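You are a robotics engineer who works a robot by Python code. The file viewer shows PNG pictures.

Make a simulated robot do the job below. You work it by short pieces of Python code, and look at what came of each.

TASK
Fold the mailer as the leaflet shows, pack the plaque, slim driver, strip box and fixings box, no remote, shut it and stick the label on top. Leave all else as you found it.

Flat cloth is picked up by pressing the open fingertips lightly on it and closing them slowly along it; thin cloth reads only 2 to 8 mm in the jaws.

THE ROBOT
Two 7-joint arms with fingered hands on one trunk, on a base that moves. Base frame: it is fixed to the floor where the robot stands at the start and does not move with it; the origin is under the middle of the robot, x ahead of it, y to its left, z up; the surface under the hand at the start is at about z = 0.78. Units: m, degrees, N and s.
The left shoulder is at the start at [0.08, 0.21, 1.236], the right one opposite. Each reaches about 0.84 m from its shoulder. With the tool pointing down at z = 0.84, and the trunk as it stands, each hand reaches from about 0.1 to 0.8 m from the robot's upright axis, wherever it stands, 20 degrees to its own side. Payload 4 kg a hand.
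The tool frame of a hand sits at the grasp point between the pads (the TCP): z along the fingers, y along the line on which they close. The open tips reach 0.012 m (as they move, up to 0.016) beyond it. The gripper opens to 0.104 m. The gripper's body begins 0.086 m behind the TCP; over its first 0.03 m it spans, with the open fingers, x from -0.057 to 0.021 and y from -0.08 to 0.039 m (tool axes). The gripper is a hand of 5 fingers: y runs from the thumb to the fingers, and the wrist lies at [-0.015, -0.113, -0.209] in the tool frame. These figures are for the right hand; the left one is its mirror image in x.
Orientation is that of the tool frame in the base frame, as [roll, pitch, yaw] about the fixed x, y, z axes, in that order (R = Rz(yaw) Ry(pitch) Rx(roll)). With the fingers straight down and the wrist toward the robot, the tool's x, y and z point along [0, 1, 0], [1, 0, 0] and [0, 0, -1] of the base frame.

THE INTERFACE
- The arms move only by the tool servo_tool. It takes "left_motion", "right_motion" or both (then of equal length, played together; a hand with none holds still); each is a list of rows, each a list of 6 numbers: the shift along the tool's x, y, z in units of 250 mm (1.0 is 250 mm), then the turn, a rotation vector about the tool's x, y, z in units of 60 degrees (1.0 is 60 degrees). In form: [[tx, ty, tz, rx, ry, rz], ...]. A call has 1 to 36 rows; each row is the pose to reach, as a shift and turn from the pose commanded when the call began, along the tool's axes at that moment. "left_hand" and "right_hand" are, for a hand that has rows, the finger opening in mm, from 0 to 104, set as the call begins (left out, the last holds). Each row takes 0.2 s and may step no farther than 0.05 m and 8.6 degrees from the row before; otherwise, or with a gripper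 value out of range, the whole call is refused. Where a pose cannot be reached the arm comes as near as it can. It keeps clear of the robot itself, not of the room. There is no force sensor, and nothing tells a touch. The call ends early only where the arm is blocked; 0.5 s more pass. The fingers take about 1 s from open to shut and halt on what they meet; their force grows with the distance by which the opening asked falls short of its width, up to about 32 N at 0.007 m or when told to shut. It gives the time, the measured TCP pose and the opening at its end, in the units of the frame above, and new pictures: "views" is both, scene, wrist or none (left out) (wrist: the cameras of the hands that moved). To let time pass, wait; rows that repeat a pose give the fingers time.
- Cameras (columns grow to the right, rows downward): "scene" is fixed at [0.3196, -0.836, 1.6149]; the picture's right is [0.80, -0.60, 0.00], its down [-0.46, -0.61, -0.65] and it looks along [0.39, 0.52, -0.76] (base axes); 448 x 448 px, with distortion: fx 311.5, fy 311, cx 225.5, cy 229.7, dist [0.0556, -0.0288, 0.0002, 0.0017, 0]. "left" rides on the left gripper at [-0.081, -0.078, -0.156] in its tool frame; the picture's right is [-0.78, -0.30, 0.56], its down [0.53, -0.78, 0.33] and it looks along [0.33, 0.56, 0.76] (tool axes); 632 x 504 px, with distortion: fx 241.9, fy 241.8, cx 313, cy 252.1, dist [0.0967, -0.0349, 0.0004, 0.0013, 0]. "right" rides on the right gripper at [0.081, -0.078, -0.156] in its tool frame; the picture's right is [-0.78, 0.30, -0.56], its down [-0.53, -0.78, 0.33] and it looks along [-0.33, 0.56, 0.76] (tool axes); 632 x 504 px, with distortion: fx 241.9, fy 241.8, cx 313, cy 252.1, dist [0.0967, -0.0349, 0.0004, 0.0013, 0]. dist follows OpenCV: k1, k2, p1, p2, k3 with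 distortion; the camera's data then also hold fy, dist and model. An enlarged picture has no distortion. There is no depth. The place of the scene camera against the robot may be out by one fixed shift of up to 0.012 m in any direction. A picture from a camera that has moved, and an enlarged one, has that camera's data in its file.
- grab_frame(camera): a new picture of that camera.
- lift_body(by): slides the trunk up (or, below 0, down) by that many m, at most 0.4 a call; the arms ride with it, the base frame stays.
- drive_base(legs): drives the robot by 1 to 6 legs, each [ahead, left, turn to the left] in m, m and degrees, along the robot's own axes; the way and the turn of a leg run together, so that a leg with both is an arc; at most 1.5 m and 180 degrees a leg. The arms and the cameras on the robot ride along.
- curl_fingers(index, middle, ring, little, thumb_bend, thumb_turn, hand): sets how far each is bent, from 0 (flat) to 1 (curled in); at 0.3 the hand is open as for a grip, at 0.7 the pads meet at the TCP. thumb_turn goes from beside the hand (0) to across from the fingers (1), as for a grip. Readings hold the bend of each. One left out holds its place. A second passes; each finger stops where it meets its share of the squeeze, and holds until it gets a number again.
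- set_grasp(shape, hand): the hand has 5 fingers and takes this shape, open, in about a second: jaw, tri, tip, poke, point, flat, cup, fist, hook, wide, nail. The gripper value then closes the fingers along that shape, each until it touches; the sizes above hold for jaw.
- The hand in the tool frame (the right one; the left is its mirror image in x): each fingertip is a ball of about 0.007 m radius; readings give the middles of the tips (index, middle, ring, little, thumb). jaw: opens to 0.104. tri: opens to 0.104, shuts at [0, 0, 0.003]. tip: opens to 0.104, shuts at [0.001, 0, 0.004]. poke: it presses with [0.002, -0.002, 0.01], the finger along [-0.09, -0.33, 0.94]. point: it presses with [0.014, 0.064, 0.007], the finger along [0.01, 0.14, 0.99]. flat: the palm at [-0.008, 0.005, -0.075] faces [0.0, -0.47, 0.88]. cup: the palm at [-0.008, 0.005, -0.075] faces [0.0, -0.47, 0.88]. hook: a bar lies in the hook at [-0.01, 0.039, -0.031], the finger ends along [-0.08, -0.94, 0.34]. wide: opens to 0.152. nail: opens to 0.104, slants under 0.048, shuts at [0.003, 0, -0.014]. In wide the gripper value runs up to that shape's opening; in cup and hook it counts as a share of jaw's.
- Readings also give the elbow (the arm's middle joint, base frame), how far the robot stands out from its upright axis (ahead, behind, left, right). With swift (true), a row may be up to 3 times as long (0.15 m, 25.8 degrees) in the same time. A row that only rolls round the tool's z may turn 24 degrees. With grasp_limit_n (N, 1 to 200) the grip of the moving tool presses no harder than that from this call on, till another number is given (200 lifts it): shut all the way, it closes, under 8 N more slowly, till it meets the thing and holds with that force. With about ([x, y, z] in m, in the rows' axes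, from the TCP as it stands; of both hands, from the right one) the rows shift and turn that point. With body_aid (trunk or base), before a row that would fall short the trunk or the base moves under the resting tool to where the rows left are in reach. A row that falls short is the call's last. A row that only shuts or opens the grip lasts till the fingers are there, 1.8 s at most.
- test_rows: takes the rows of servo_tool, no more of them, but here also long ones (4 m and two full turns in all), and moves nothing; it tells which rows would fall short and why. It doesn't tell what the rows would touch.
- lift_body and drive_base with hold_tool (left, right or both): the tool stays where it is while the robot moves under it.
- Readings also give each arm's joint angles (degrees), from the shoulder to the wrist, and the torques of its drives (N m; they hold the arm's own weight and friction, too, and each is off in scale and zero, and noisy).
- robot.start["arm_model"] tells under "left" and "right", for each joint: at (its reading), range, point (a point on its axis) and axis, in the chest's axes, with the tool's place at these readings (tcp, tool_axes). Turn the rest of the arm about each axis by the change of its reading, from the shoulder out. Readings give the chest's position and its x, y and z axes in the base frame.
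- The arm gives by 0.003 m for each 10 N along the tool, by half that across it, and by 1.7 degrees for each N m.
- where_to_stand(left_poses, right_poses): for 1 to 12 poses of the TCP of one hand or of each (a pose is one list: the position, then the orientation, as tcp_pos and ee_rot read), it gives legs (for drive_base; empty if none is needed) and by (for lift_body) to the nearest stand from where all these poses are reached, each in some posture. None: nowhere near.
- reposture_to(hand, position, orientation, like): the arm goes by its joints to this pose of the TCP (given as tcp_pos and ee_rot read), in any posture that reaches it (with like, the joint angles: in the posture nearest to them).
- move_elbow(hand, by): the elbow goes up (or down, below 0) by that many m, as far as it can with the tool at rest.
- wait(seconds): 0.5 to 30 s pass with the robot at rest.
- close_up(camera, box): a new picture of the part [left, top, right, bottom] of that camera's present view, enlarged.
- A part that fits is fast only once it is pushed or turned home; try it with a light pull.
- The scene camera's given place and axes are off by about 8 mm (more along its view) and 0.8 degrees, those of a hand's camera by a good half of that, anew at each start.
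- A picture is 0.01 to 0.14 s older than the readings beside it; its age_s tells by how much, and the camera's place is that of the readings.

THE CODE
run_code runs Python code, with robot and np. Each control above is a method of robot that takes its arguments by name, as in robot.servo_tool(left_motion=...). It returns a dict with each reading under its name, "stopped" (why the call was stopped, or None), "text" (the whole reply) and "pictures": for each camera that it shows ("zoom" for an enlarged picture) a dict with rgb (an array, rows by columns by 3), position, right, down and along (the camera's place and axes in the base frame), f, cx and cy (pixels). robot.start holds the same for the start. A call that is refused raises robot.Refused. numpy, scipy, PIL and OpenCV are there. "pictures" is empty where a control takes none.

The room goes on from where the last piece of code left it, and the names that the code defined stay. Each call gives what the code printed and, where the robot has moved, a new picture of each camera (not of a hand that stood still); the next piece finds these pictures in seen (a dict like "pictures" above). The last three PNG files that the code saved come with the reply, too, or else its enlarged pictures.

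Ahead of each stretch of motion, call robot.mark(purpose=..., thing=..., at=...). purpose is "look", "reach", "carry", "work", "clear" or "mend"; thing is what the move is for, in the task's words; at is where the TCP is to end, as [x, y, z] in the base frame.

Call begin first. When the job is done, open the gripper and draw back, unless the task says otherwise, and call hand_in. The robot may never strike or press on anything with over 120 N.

Request:
begin()

```text
The code runs in /workdir/runs/start0.
time: 0.0
left_tcp_pos: [0.3983, 0.2718, 1.0043]
left_ee_rot: [-179.9, 0.0, 90.0]
left_grip_width: 0.1039
left_shape: jaw
left_bend: [0.3, 0.3, 0.3, 0.3, 0.3, 0.97]
left_fingertips: [[-0.0063, 0.0576, 0.0025], [0.012, 0.0587, 0.0042], [0.0282, 0.0603, -0.0002], [0.0434, 0.0573, -0.0189], [-0.0002, -0.0586, 0.0013]]
left_joint angles: [18.1, 19.2, 2.7, 130.0, 12.6, -113.5, -12.2]
left_joint torques: [-0.16, 5.71, 0.29, 2.31, 0.31, 0.6, 0.0]
left_elbow: [0.1576, 0.2347, 0.9465]
right_tcp_pos: [0.4894, -0.0645, 0.9317]
right_ee_rot: [180.0, 0.1, 90.0]
right_grip_width: 0.1034
right_shape: jaw
right_bend: [0.3, 0.3, 0.3, 0.3, 0.3, 0.97]
right_fingertips: [[0.0068, 0.0579, 0.0026], [-0.0117, 0.0591, 0.0041], [-0.0282, 0.0595, 0.0], [-0.0431, 0.0572, -0.0185], [0.0002, -0.06, 0.0017]]
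right_joint angles: [-10.4, 22.1, -16.6, 104.7, -10.1, -92.5, 24.2]
right_joint torques: [-0.1, 6.54, 0.05, 4.02, -0.23, 0.99, -0.03]
right_elbow: [0.1737, -0.2014, 0.9501]
trunk travel left (down, up): [-0.611, 0.229]
robot x, y, heading: [-0.0031, -0.0037, -0.0]
stands out: [0.565, 0.27, 0.334, 0.285]
chest position: [0.0015, 0.0003, 1.2365]
chest axes: [[1.0, 0.0, -0.0021], [0.0, 1.0, -0.0005], [0.0021, 0.0005, 1.0]]
at 0 s; pictures: scene, right, left
```

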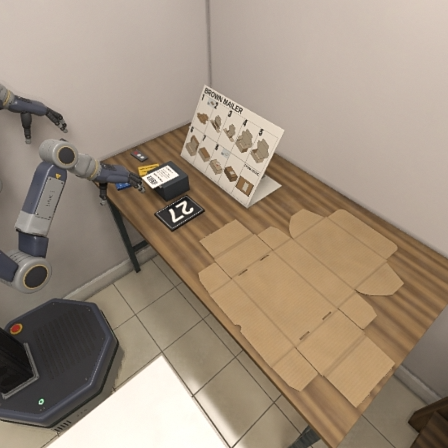

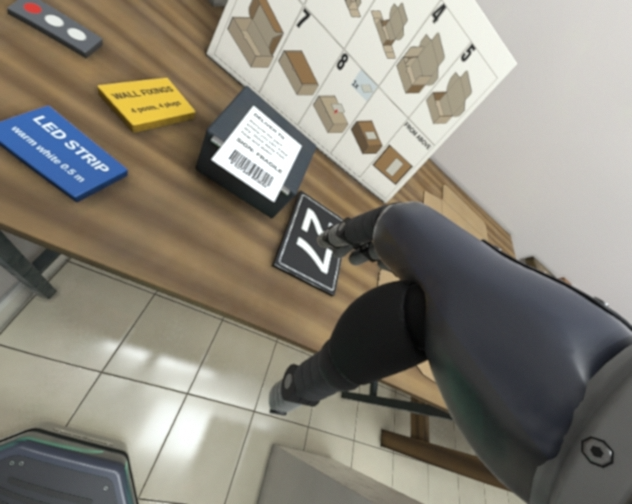

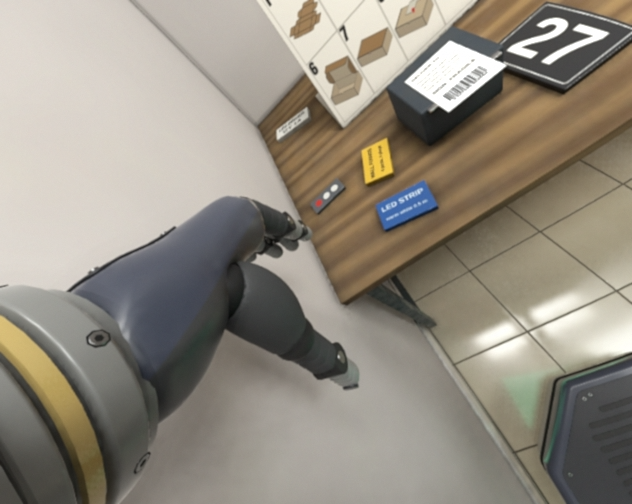

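```python
print(robot.start.keys())
print({k:{a:(b if a!='rgb' else b.shape) for a,b in v.items()} for k,v in robot.start['pictures'].items()})
print(robot.start['arm_model'])
r=robot.close_up(camera='scene',box=[175,80,290,210])
r=robot.close_up(camera='scene',box=[190,190,420,420])
r=robot.close_up(camera='scene',box=[95,120,215,240])
```

```text
dict_keys(['stopped', 'text', 'time', 'left_tcp_pos', 'left_ee_rot', 'left_grip_width', 'left_shape', 'left_bend', 'left_fingertips', 'left_joint angles', 'left_joint torques', 'left_elbow', 'right_tcp_pos', 'right_ee_rot', 'right_grip_width', 'right_shape', 'right_bend', 'right_fingertips', 'right_joint angles', 'right_joint torques', 'right_elbow', 'trunk travel left (down, up)', 'robot x, y, heading', 'stands out', 'chest position', 'chest axes', 'pictures', 'arm_model'])
{'scene': {'position': array([ 0.3196, -0.836 ,  1.6149]), 'right': array([ 0.7996, -0.6005,  0.    ]), 'down': array([-0.4588, -0.6108, -0.6453]), 'along': array([ 0.3875,  0.516 , -0.7639]), 'f': 311.5, 'cx': 225.5, 'cy': 229.7, 'fy': 311.0, 'dist': array([ 0.0556, -0.0288,  0.0002,  0.0017,  0.    ]), 'model': 'radial', 'age_s': 0.097, 'rgb': (448, 448, 3)}, 'right': {'position': array([0.4131, 0.0181, 1.0894]), 'right': array([ 0.297 , -0.7746,  0.5585]), 'down': array([-0.7763, -0.5364, -0.3311]), 'along': array([ 0.556 , -0.3351, -0.7606]), 'f': 241.9, 'cx': 313.0, 'cy': 252.1, 'fy': 241.8, 'dist': array([ 0.0967, -0.0349,  0.0004,  0.0013,  0.    ]), 'model': 'radial', 'age_s': 0.053, 'rgb': (504, 632, 3)}, 'left': {'position': array([0.3203, 0.1897, 1.1597]), 'right': array([-0.2972, -0.7764, -0.5558]), 'down': array([-0.7773,  0.5348, -0.3314]), 'along': array([ 0.5546,  0.3336, -0.7623]), 'f': 241.9, 'cx': 313.0, 'cy': 252.1, 'fy': 241.8, 'dist':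 array([ 0.0967, -0.0349,  0.0004,  0.0013,  0.    ]), 'model': 'radial', 'age_s': 0.051, 'rgb': (504, 632, 3)}}
{'left': {'at': [18.13, 19.15, 2.71, 130.0, 12.62, -113.49, -12.2], 'range': [[-107.0, 107.0], [-66.0, 124.0], [-147.0, 147.0], [2.0, 147.0], [-164.0, 164.0], [-115.0, 115.0], [-172.0, 172.0]], 'point': [[0.0773, 0.2094, 0.0704], [0.0775, 0.2094, 0.0004], [0.1057, 0.2186, -0.0846], [0.154, 0.2334, -0.2894], [0.1833, 0.246, -0.1967], [0.2799, 0.2855, -0.0214], [0.3221, 0.2855, -0.0772]], 'axis': [[-0.0021, -0.0005, 1.0], [0.3112, -0.9503, 0.0002], [-0.3137, -0.1025, 0.944], [0.3533, -0.9354, 0.0158], [-0.4735, -0.1933, -0.8593], [0.1684, -0.9775, 0.1271], [-0.6042, -0.0004, 0.7969]], 'slides': [False, False, False, False, False, False, False], 'tcp': [0.3939, 0.2706, -0.2303], 'tool_axes': [[0.0, 1.0, 0.0005], [1.0, 0.0, 0.0029], [0.0029, 0.0005, -1.0]]}, 'right': {'at': [-10.37, 22.1, -16.63, 104.67, -10.13, -92.48, 24.18], 'range': [[-107.0, 107.0], [-66.0, 124.0], [-147.0, 147.0], [2.0, 147.0], [-164.0, 164.0], [-115.0, 115.0], [-172.0, 172.0]], 'point': [[0.0773, -0.2106, 0.0702], [0.0775, -0.2106, 0.0002], [0.1109, -0.2045, -0.0832], [0.1726, -0.199, -0.2848], [0.2285, -0.1632, -0.2126], [0.3713, -0.0797, -0.0933], [0.4136, -0.0797, -0.149]], 'axis': [[0.0021, 0.0005, -1.0], [0.18, -0.9837, -0.0001], [0.3719, 0.0681, -0.9258], [0.433, -0.8949, 0.1081], [0.7001, 0.4095, 0.585], [0.3265, -0.9122, 0.2478], [0.6041, -0.0002, -0.7969]], 'slides': [False, False, False, False, False, False, False], 'tcp': [0.4854, -0.0647, -0.3022], 'tool_axes': [[-0.0001, 1.0, -0.0003], [1.0, 0.0001, 0.0029], [0.0029, -0.0003, -1.0]]}}
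at 0 s; pictures: 002_zoom.png, 003_zoom.png, 004_zoom.png
```

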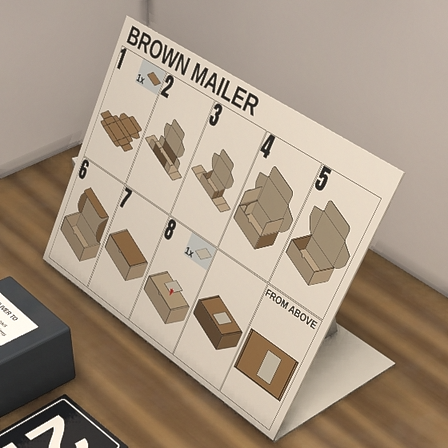

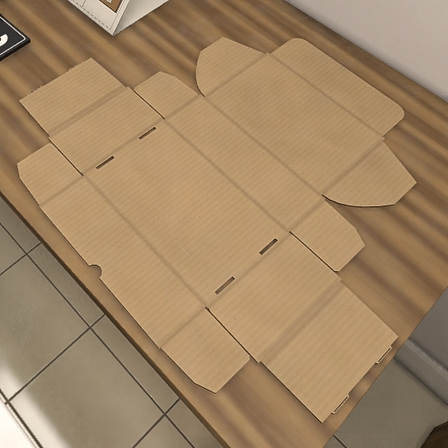

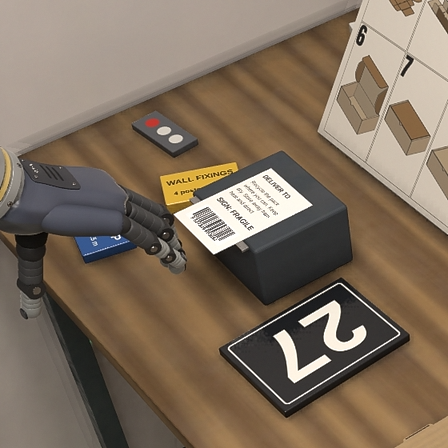

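```python
from PIL import Image
import cv2
def zoomsave(cam,box,name,scale=2):
    r=robot.close_up(camera=cam,box=box)
    p=r['pictures']['zoom']
    im=Image.fromarray(p['rgb'])
    im=im.resize((int(im.width*scale),int(im.height*scale)),Image.BICUBIC)
    im.save(name)
    return p
p=zoomsave('scene',[192,98,242,148],'a.png')
p=zoomsave('scene',[228,118,278,168],'b.png')
p=zoomsave('scene',[185,132,245,192],'c.png')
print({a:(b if a!='rgb' else b.shape) for a,b in p.items()})
```

```text
{'position': array([ 0.3196, -0.836 ,  1.6149]), 'right': array([ 0.7996, -0.6005,  0.    ]), 'down': array([-0.4588, -0.6108, -0.6453]), 'along': array([ 0.3875,  0.516 , -0.7639]), 'f': 2327.2, 'cx': 302.2, 'cy': 728.5, 'age_s': 0.097, 'rgb': (448, 448, 3)}
at 0 s; pictures: a.png, b.png, c.png
```

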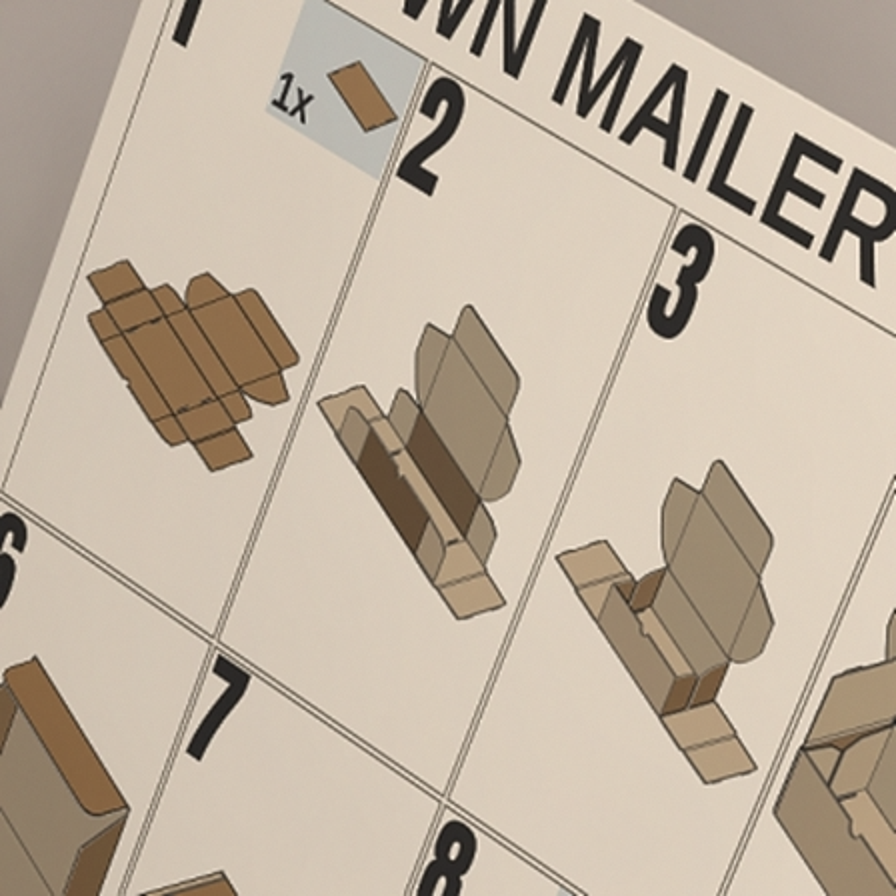

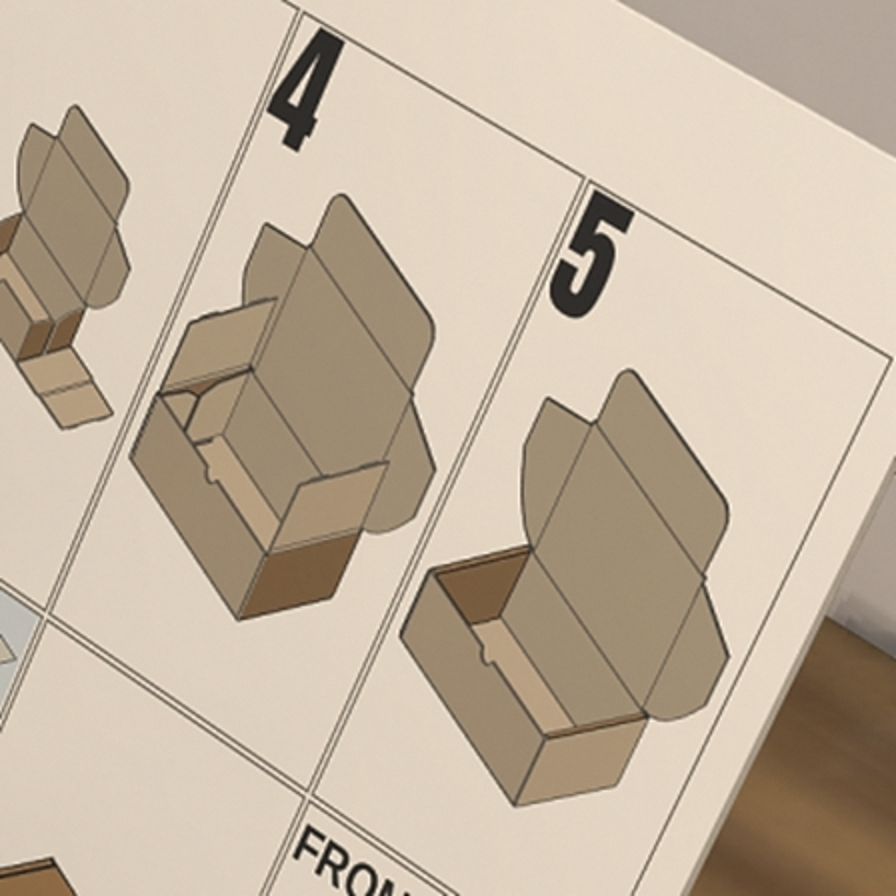

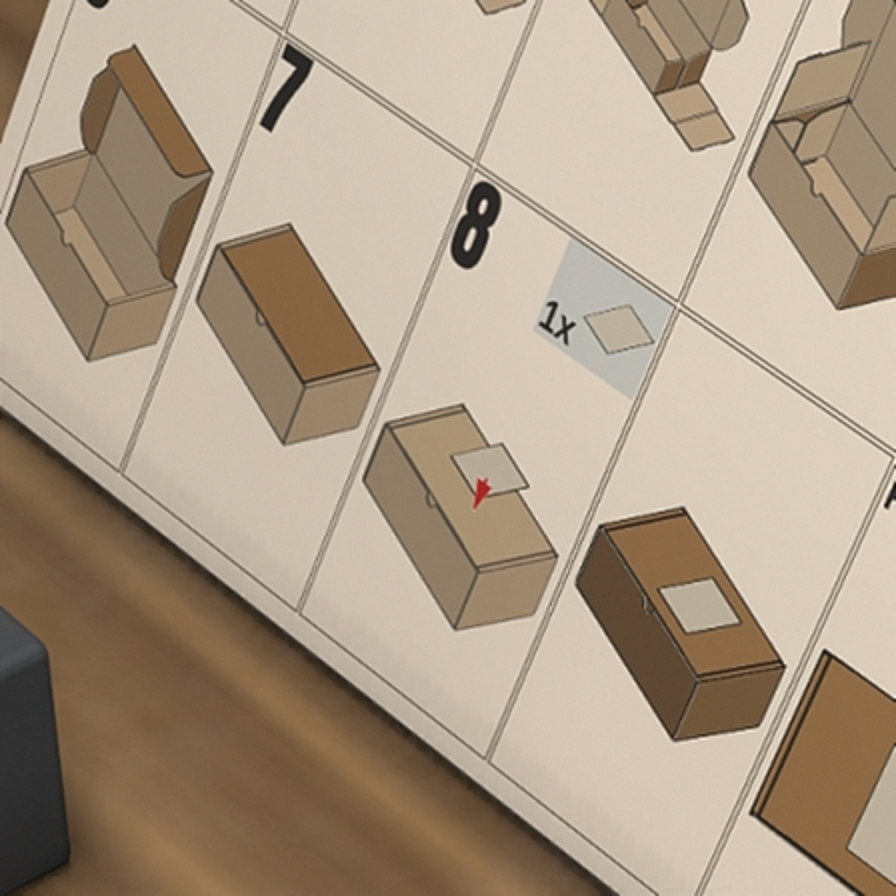

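```python
p=zoomsave('right',[330,0,520,150],'a.png',1.6)
p=zoomsave('right',[200,0,440,200],'b.png',1.6)
p=zoomsave('left',[240,0,440,160],'c.png',1.6)
```

```text
at 0 s; pictures: a.png, b.png, c.png
```

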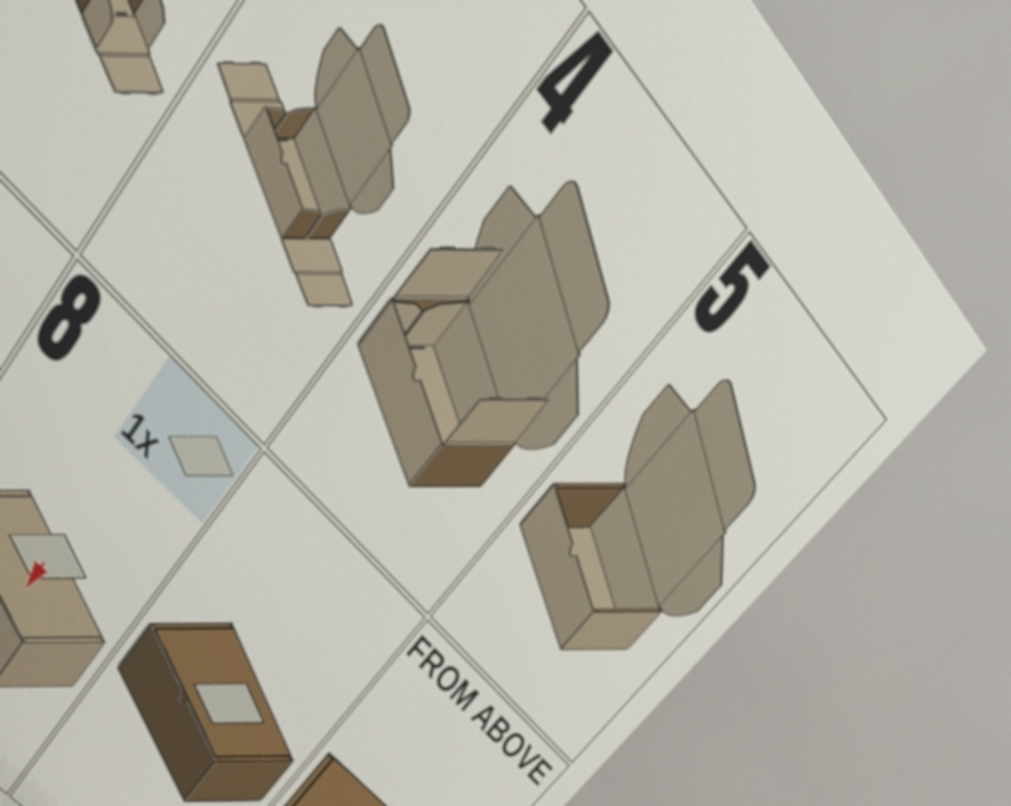

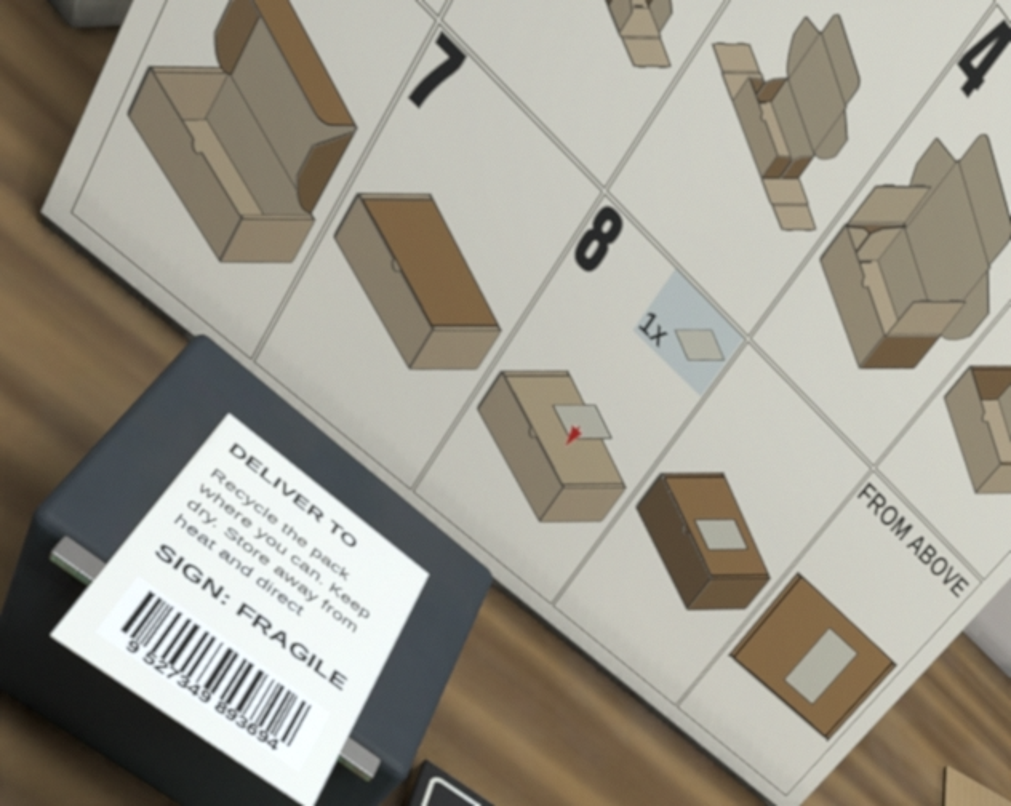

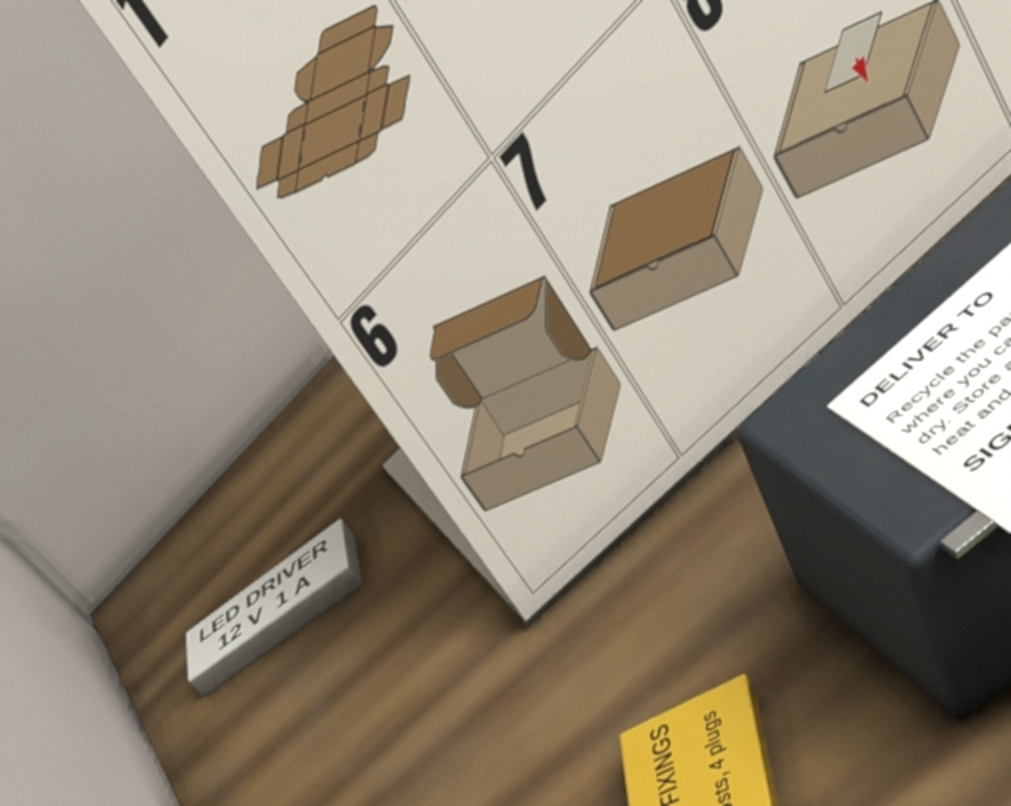

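```python
import numpy as np, cv2
from PIL import Image, ImageDraw
from scipy.spatial.transform import Rotation as Rot
def proj(p,P):
    P=np.asarray(P,float)
    d=P-p['position']
    z=d@p['along']; x=(d@p['right'])/z; y=(d@p['down'])/z
    if 'dist' in p and p['dist'] is not None:
        k1,k2,p1,p2,k3=p['dist']; r2=x*x+y*y
        s=1+k1*r2+k2*r2*r2+k3*r2**3
        x,y=x*s+2*p1*x*y+p2*(r2+2*x*x), y*s+p1*(r2+2*y*y)+2*p2*x*y
    return np.stack([p['f']*x+p['cx'],p.get('fy',p['f'])*y+p['cy']],-1), z
def ray(p,u,v):
    x=(u-p['cx'])/p['f']; y=(v-p['cy'])/p.get('fy',p['f'])
    if 'dist' in p and p['dist'] is not None:
        K=np.array([[p['f'],0,p['cx']],[0,p.get('fy',p['f']),p['cy']],[0,0,1.]])
        x,y=cv2.undistortPointsIter(np.array([[[u,v]]],float),K,np.array(p['dist'],float),None,None,(3,100,1e-9))[0,0]
    d=p['right']*x+p['down']*y+p['along']
    return d/np.linalg.norm(d)
def onz(p,u,v,z):
    d=ray(p,u,v); return p['position']+d*(z-p['position'][2])/d[2]
def tri(obs):
    A=np.zeros((3,3));b=np.zeros(3)
    for p,u,v in obs:
        d=ray(p,u,v);M=np.eye(3)-np.outer(d,d);A+=M;b+=M@p['position']
    X=np.linalg.solve(A,b)
    return X,[float(np.linalg.norm(np.cross(ray(p,u,v),X-p['position']))) for p,u,v in obs]
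def ortho(ps,x0,x1,y0,y1,z,res=0.001,grid=0.05,name=None):
    # up = +x, left = +y
    if isinstance(ps,dict): ps=[ps]
    xs=np.arange(x1,x0,-res); ys=np.arange(y1,y0,-res)
    X,Y=np.meshgrid(xs,ys,indexing='ij')
    P=np.stack([X,Y,np.full_like(X,z)],-1)
    out=np.zeros(X.shape+(3,),np.uint8)
    for p in ps:
        uv,zz=proj(p,P)
        h,w=p['rgb'].shape[:2]
        d=P-p['position']; r=np.hypot(d@p['right'],d@p['down'])/np.maximum(zz,1e-6)
        m=(zz>0)&(uv[...,0]>=1)&(uv[...,0]<w-2)&(uv[...,1]>=1)&(uv[...,1]<h-2)&(r<1.7)
        o=cv2.remap(p['rgb'],uv[...,0].astype(np.float32),uv[...,1].astype(np.float32),cv2.INTER_CUBIC)
        out[m]=o[m]
    im=Image.fromarray(out); dr=ImageDraw.Draw(im,'RGBA')
    if grid:
        for x in np.arange(np.ceil(x0/grid)*grid,x1,grid):
            r=(x1-x)/res; dr.line([(0,r),(im.width,r)],fill=(0,255,255,70)); dr.text((2,r-11),'%.2f'%x,fill=(255,255,0,255))
        for y in np.arange(np.ceil(y0/grid)*grid,y1,grid):
            c=(y1-y)/res; dr.line([(c,0),(c,im.height)],fill=(0,255,255,70)); dr.text((c+2,2),'%.2f'%y,fill=(255,255,0,255))
    if name: im.save(name)
    return im
def zoom(cam,box):
    return robot.close_up(camera=cam,box=[int(b) for b in box])['pictures']['zoom']
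S0=robot.start['pictures']
tiles=[S0['scene']]
for u in range(180,420,70):
    for v in range(190,420,70):
        tiles.append(zoom('scene',[u,v,min(u+80,448),min(v+80,448)]))
T0=tiles
ortho(tiles,0.40,1.15,-1.15,-0.15,0.78,res=0.0008,name='a.png')
ortho(S0['scene'],0.2,1.3,-1.3,0.6,0.78,res=0.0015,grid=0.1,name='b.png')
```

```text
at 0 s; pictures: a.png, b.png
```

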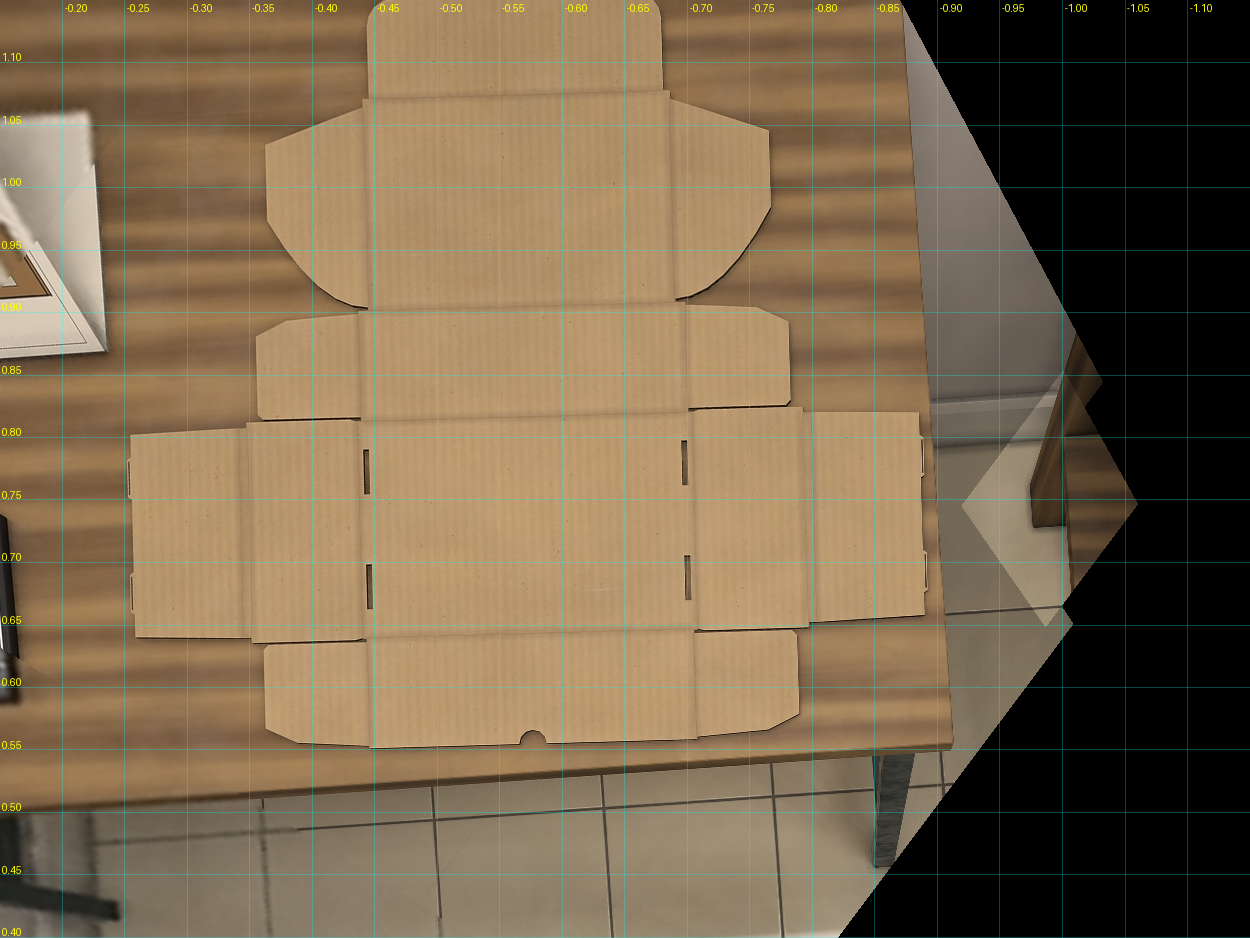

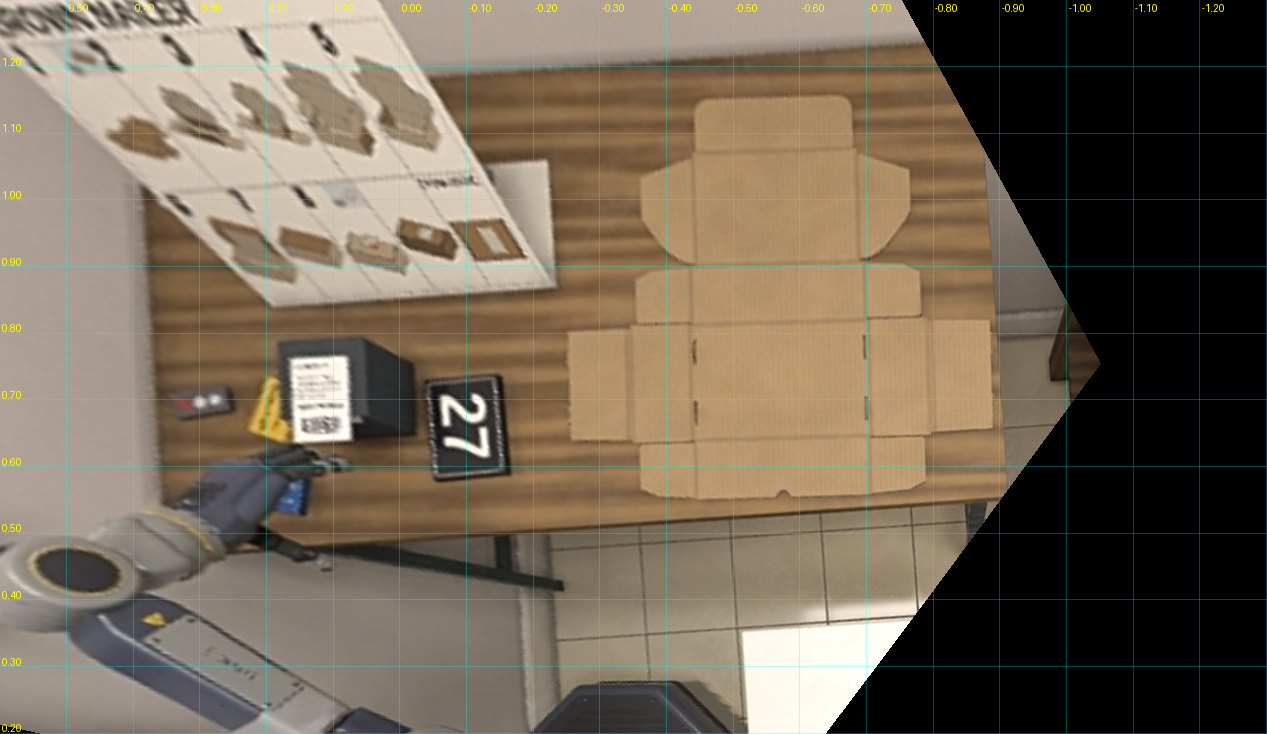

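```python
p=zoomsave('scene',[0,220,228,448],'a.png',2)
Image.fromarray(S0['right']['rgb']).resize((1264,1008),Image.BICUBIC).save('b.png')
ortho([S0['scene']],-0.5,1.3,-1.3,0.8,0.0,res=0.002,grid=0.1,name='c.png')
```

```text
at 0 s; pictures: a.png, b.png, c.png
```

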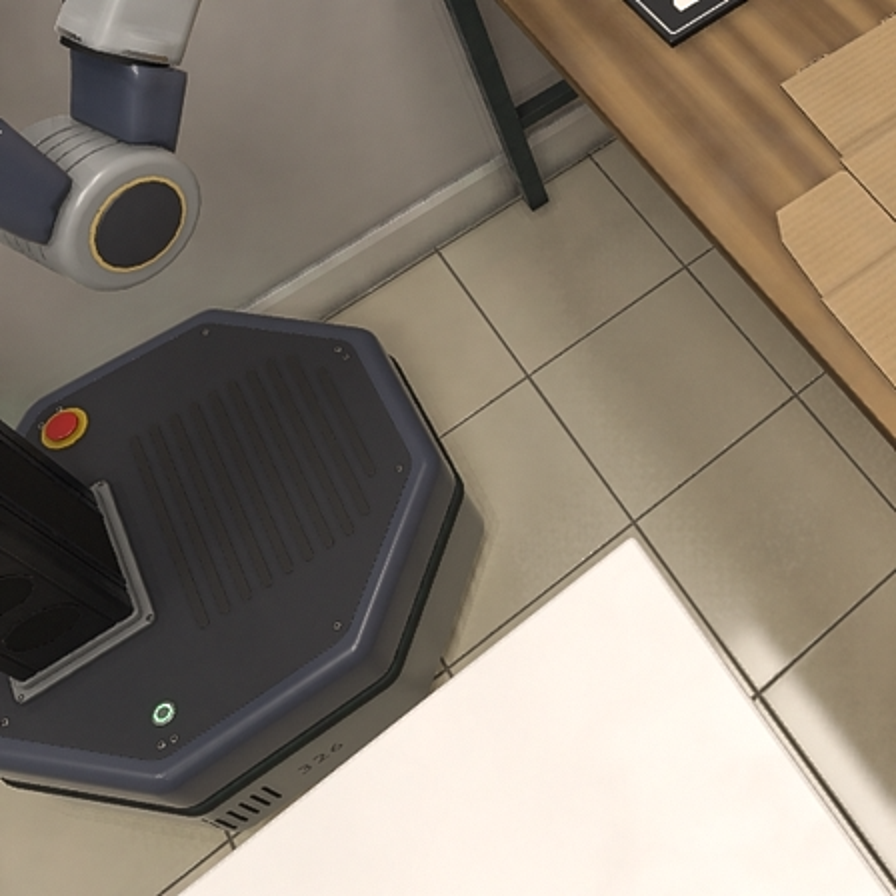

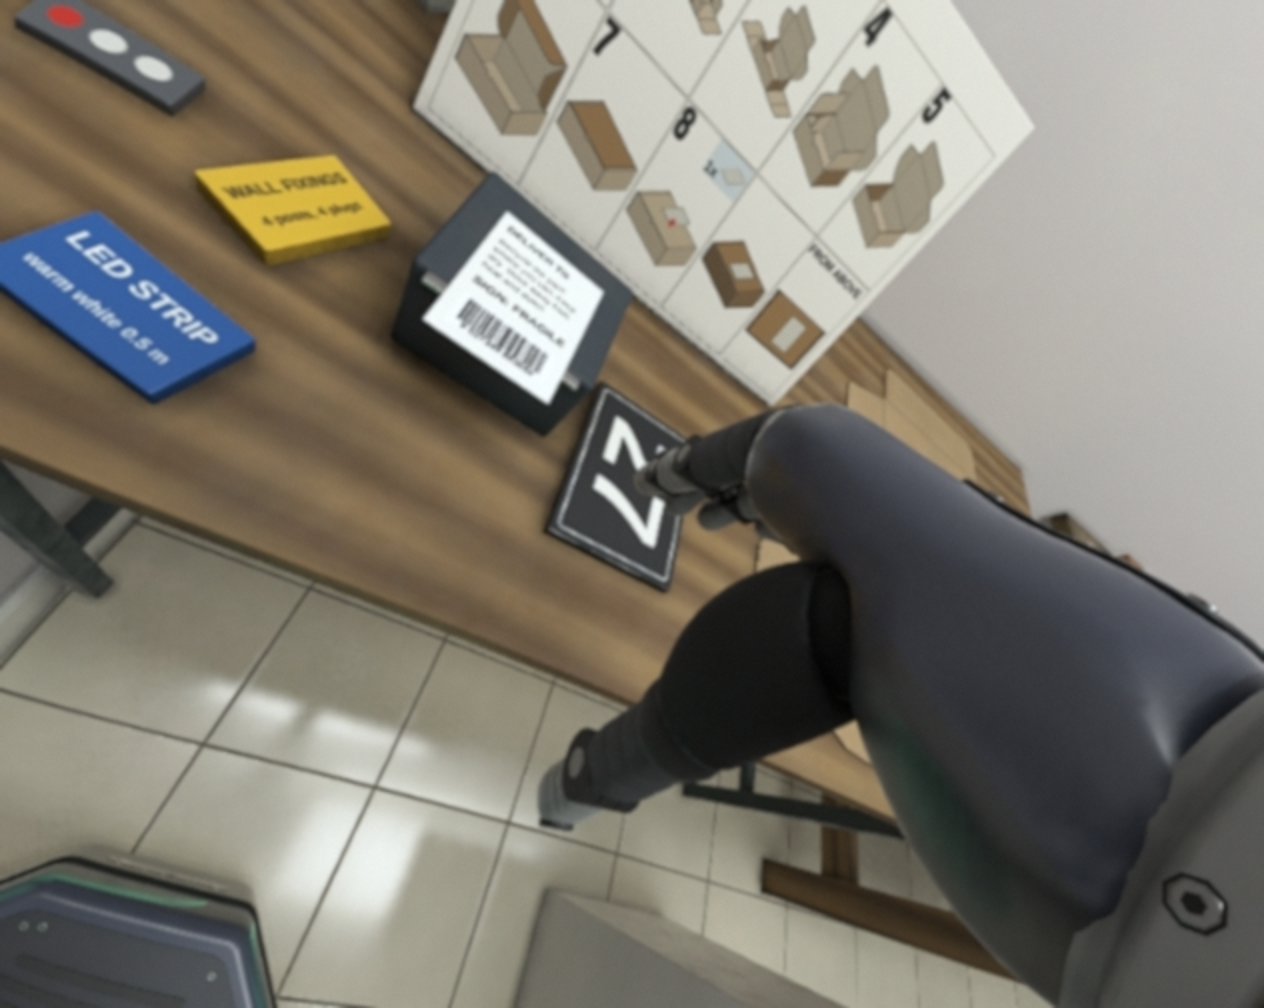

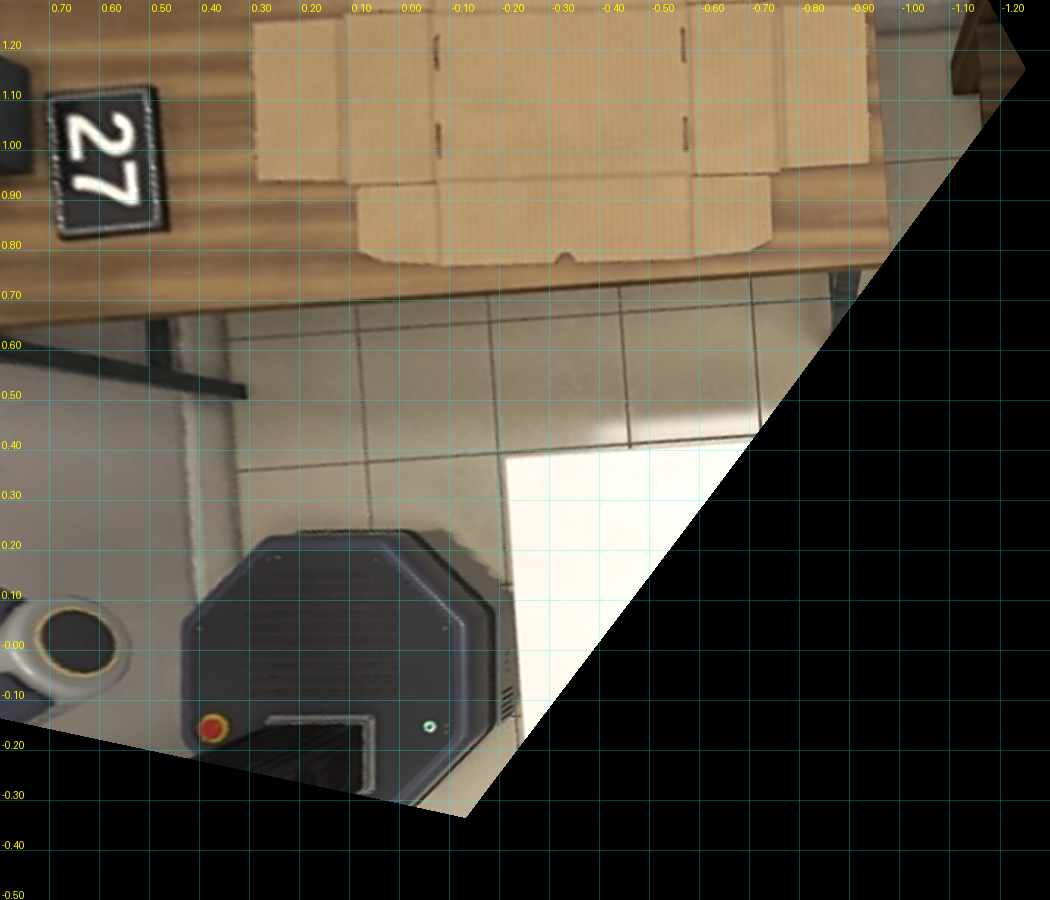

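```python
sc,rc,lc=S0['scene'],S0['right'],S0['left']
print('block top corner',tri([(sc,161,357),(rc,330,457)]), tri([(sc,161,357),(rc,275,445)]))
print('block bottom',onz(rc,275,445,0))
p=zoomsave('right',[220,370,500,504],'a.png',1.6)
ortho([rc],0.4,1.2,-0.3,0.5,0.78,res=0.0008,name='b.png')
ortho([lc],0.4,1.2,-0.3,0.5,0.78,res=0.0008,name='c.png')
```

```text
block top corner (array([ 0.37177877, -0.42907323,  0.54732381]), [0.013403860983297562, 0.013403860983297584]) (array([ 0.36313941, -0.3734751 ,  0.40436774]), [0.0004668239996341475, 0.0004668239996340657])
block bottom [ 0.33291027 -0.6045362   0.        ]
at 0 s; pictures: a.png, b.png, c.png
```

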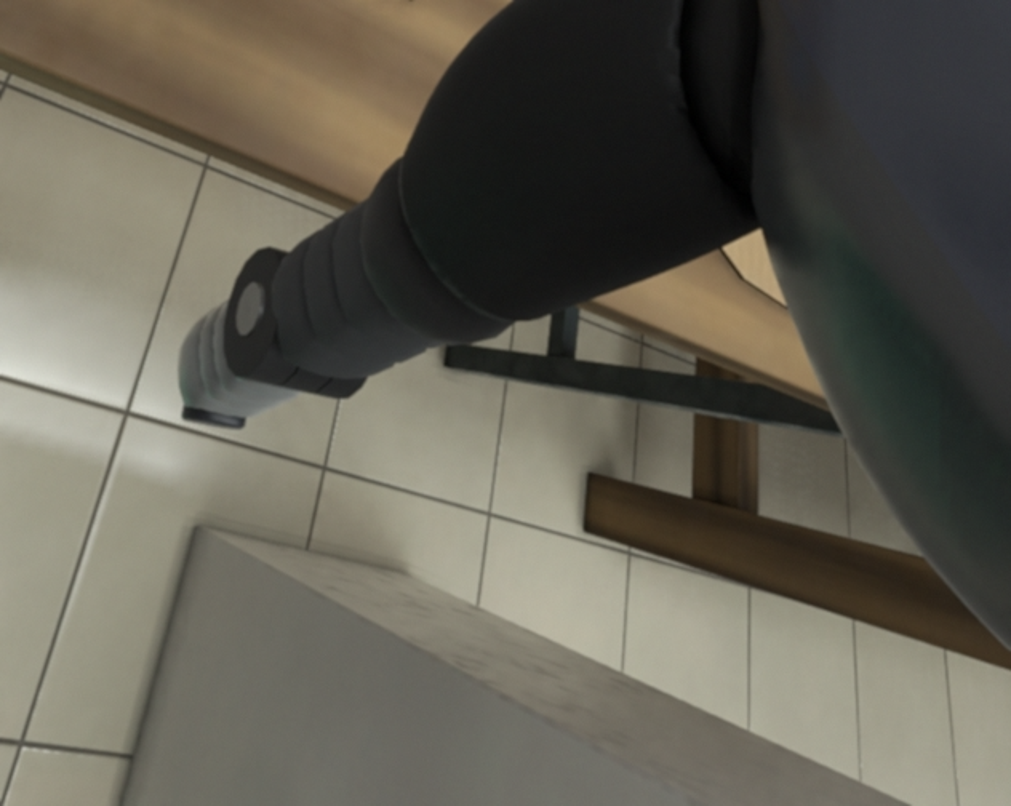

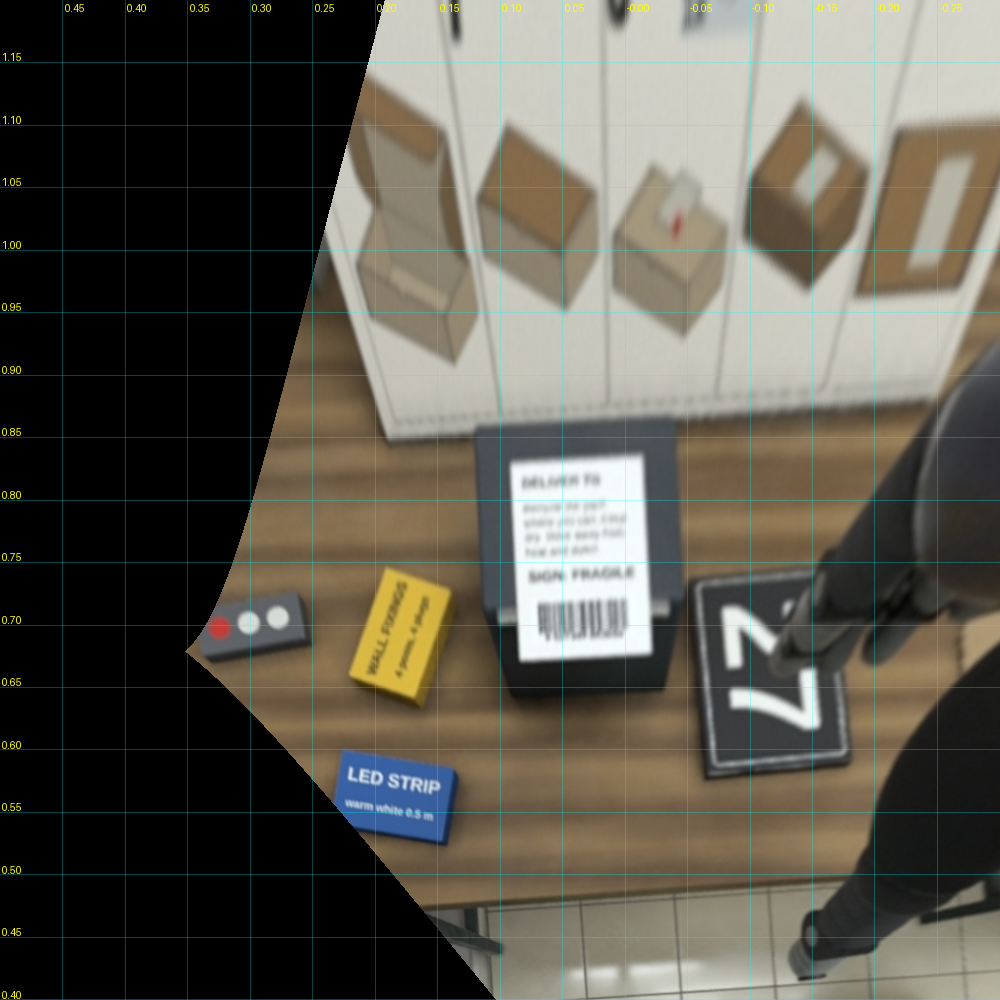

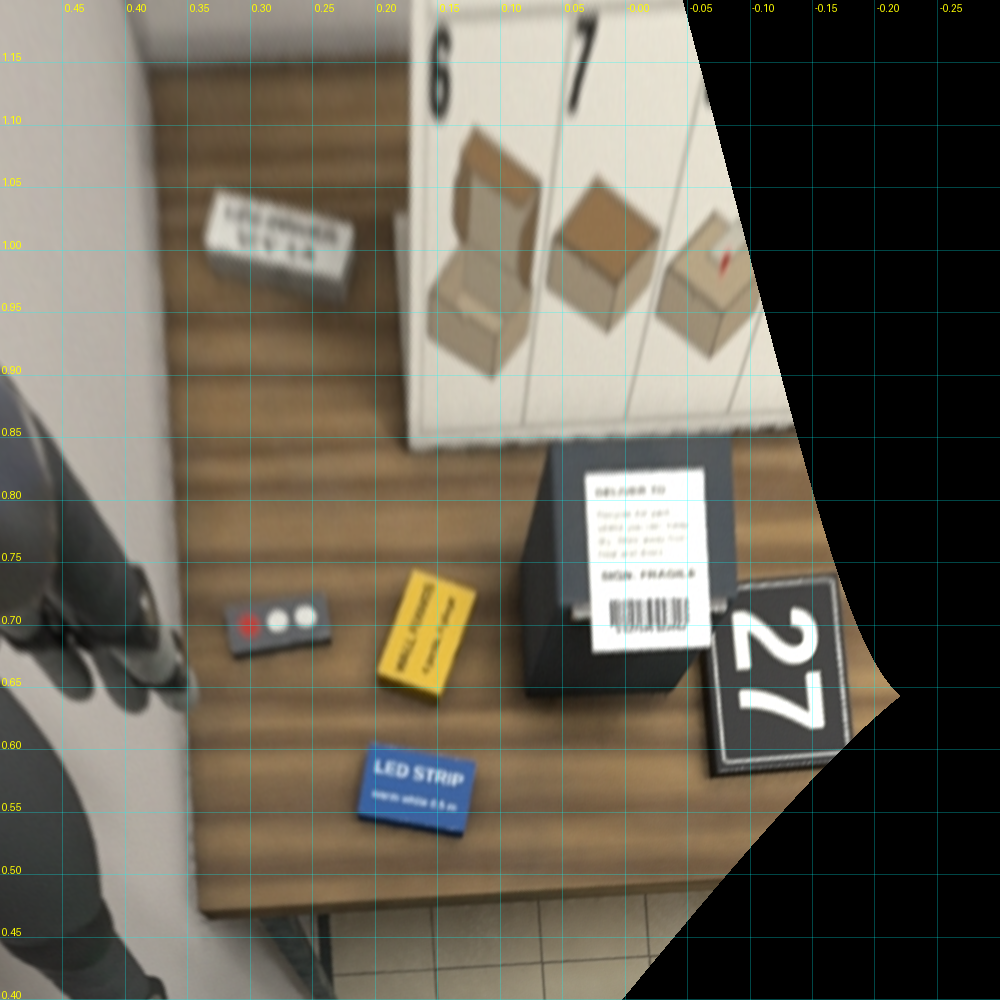

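```python
p=zoomsave('scene',[85,160,160,215],'a.png',2)
p=zoomsave('left',[260,195,350,267],'b.png',1.5)
p=zoomsave('scene',[280,355,355,430],'c.png',2)
print(robot.start['text'])
```

```text
time: 0.0
left_tcp_pos: [0.3983, 0.2718, 1.0043]
left_ee_rot: [-179.9, 0.0, 90.0]
left_grip_width: 0.1039
left_shape: jaw
left_bend: [0.3, 0.3, 0.3, 0.3, 0.3, 0.97]
left_fingertips: [[-0.0063, 0.0576, 0.0025], [0.012, 0.0587, 0.0042], [0.0282, 0.0603, -0.0002], [0.0434, 0.0573, -0.0189], [-0.0002, -0.0586, 0.0013]]
left_joint angles: [18.1, 19.2, 2.7, 130.0, 12.6, -113.5, -12.2]
left_joint torques: [-0.16, 5.71, 0.29, 2.31, 0.31, 0.6, 0.0]
left_elbow: [0.1576, 0.2347, 0.9465]
right_tcp_pos: [0.4894, -0.0645, 0.9317]
right_ee_rot: [180.0, 0.1, 90.0]
right_grip_width: 0.1034
right_shape: jaw
right_bend: [0.3, 0.3, 0.3, 0.3, 0.3, 0.97]
right_fingertips: [[0.0068, 0.0579, 0.0026], [-0.0117, 0.0591, 0.0041], [-0.0282, 0.0595, 0.0], [-0.0431, 0.0572, -0.0185], [0.0002, -0.06, 0.0017]]
right_joint angles: [-10.4, 22.1, -16.6, 104.7, -10.1, -92.5, 24.2]
right_joint torques: [-0.1, 6.54, 0.05, 4.02, -0.23, 0.99, -0.03]
right_elbow: [0.1737, -0.2014, 0.9501]
trunk travel left (down, up): [-0.611, 0.229]
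robot x, y, heading: [-0.0031, -0.0037, -0.0]
stands out: [0.565, 0.27, 0.334, 0.285]
chest position: [0.0015, 0.0003, 1.2365]
chest axes: [[1.0, 0.0, -0.0021], [0.0, 1.0, -0.0005], [0.0021, 0.0005, 1.0]]
at 0 s; pictures: a.png, b.png, c.png
```

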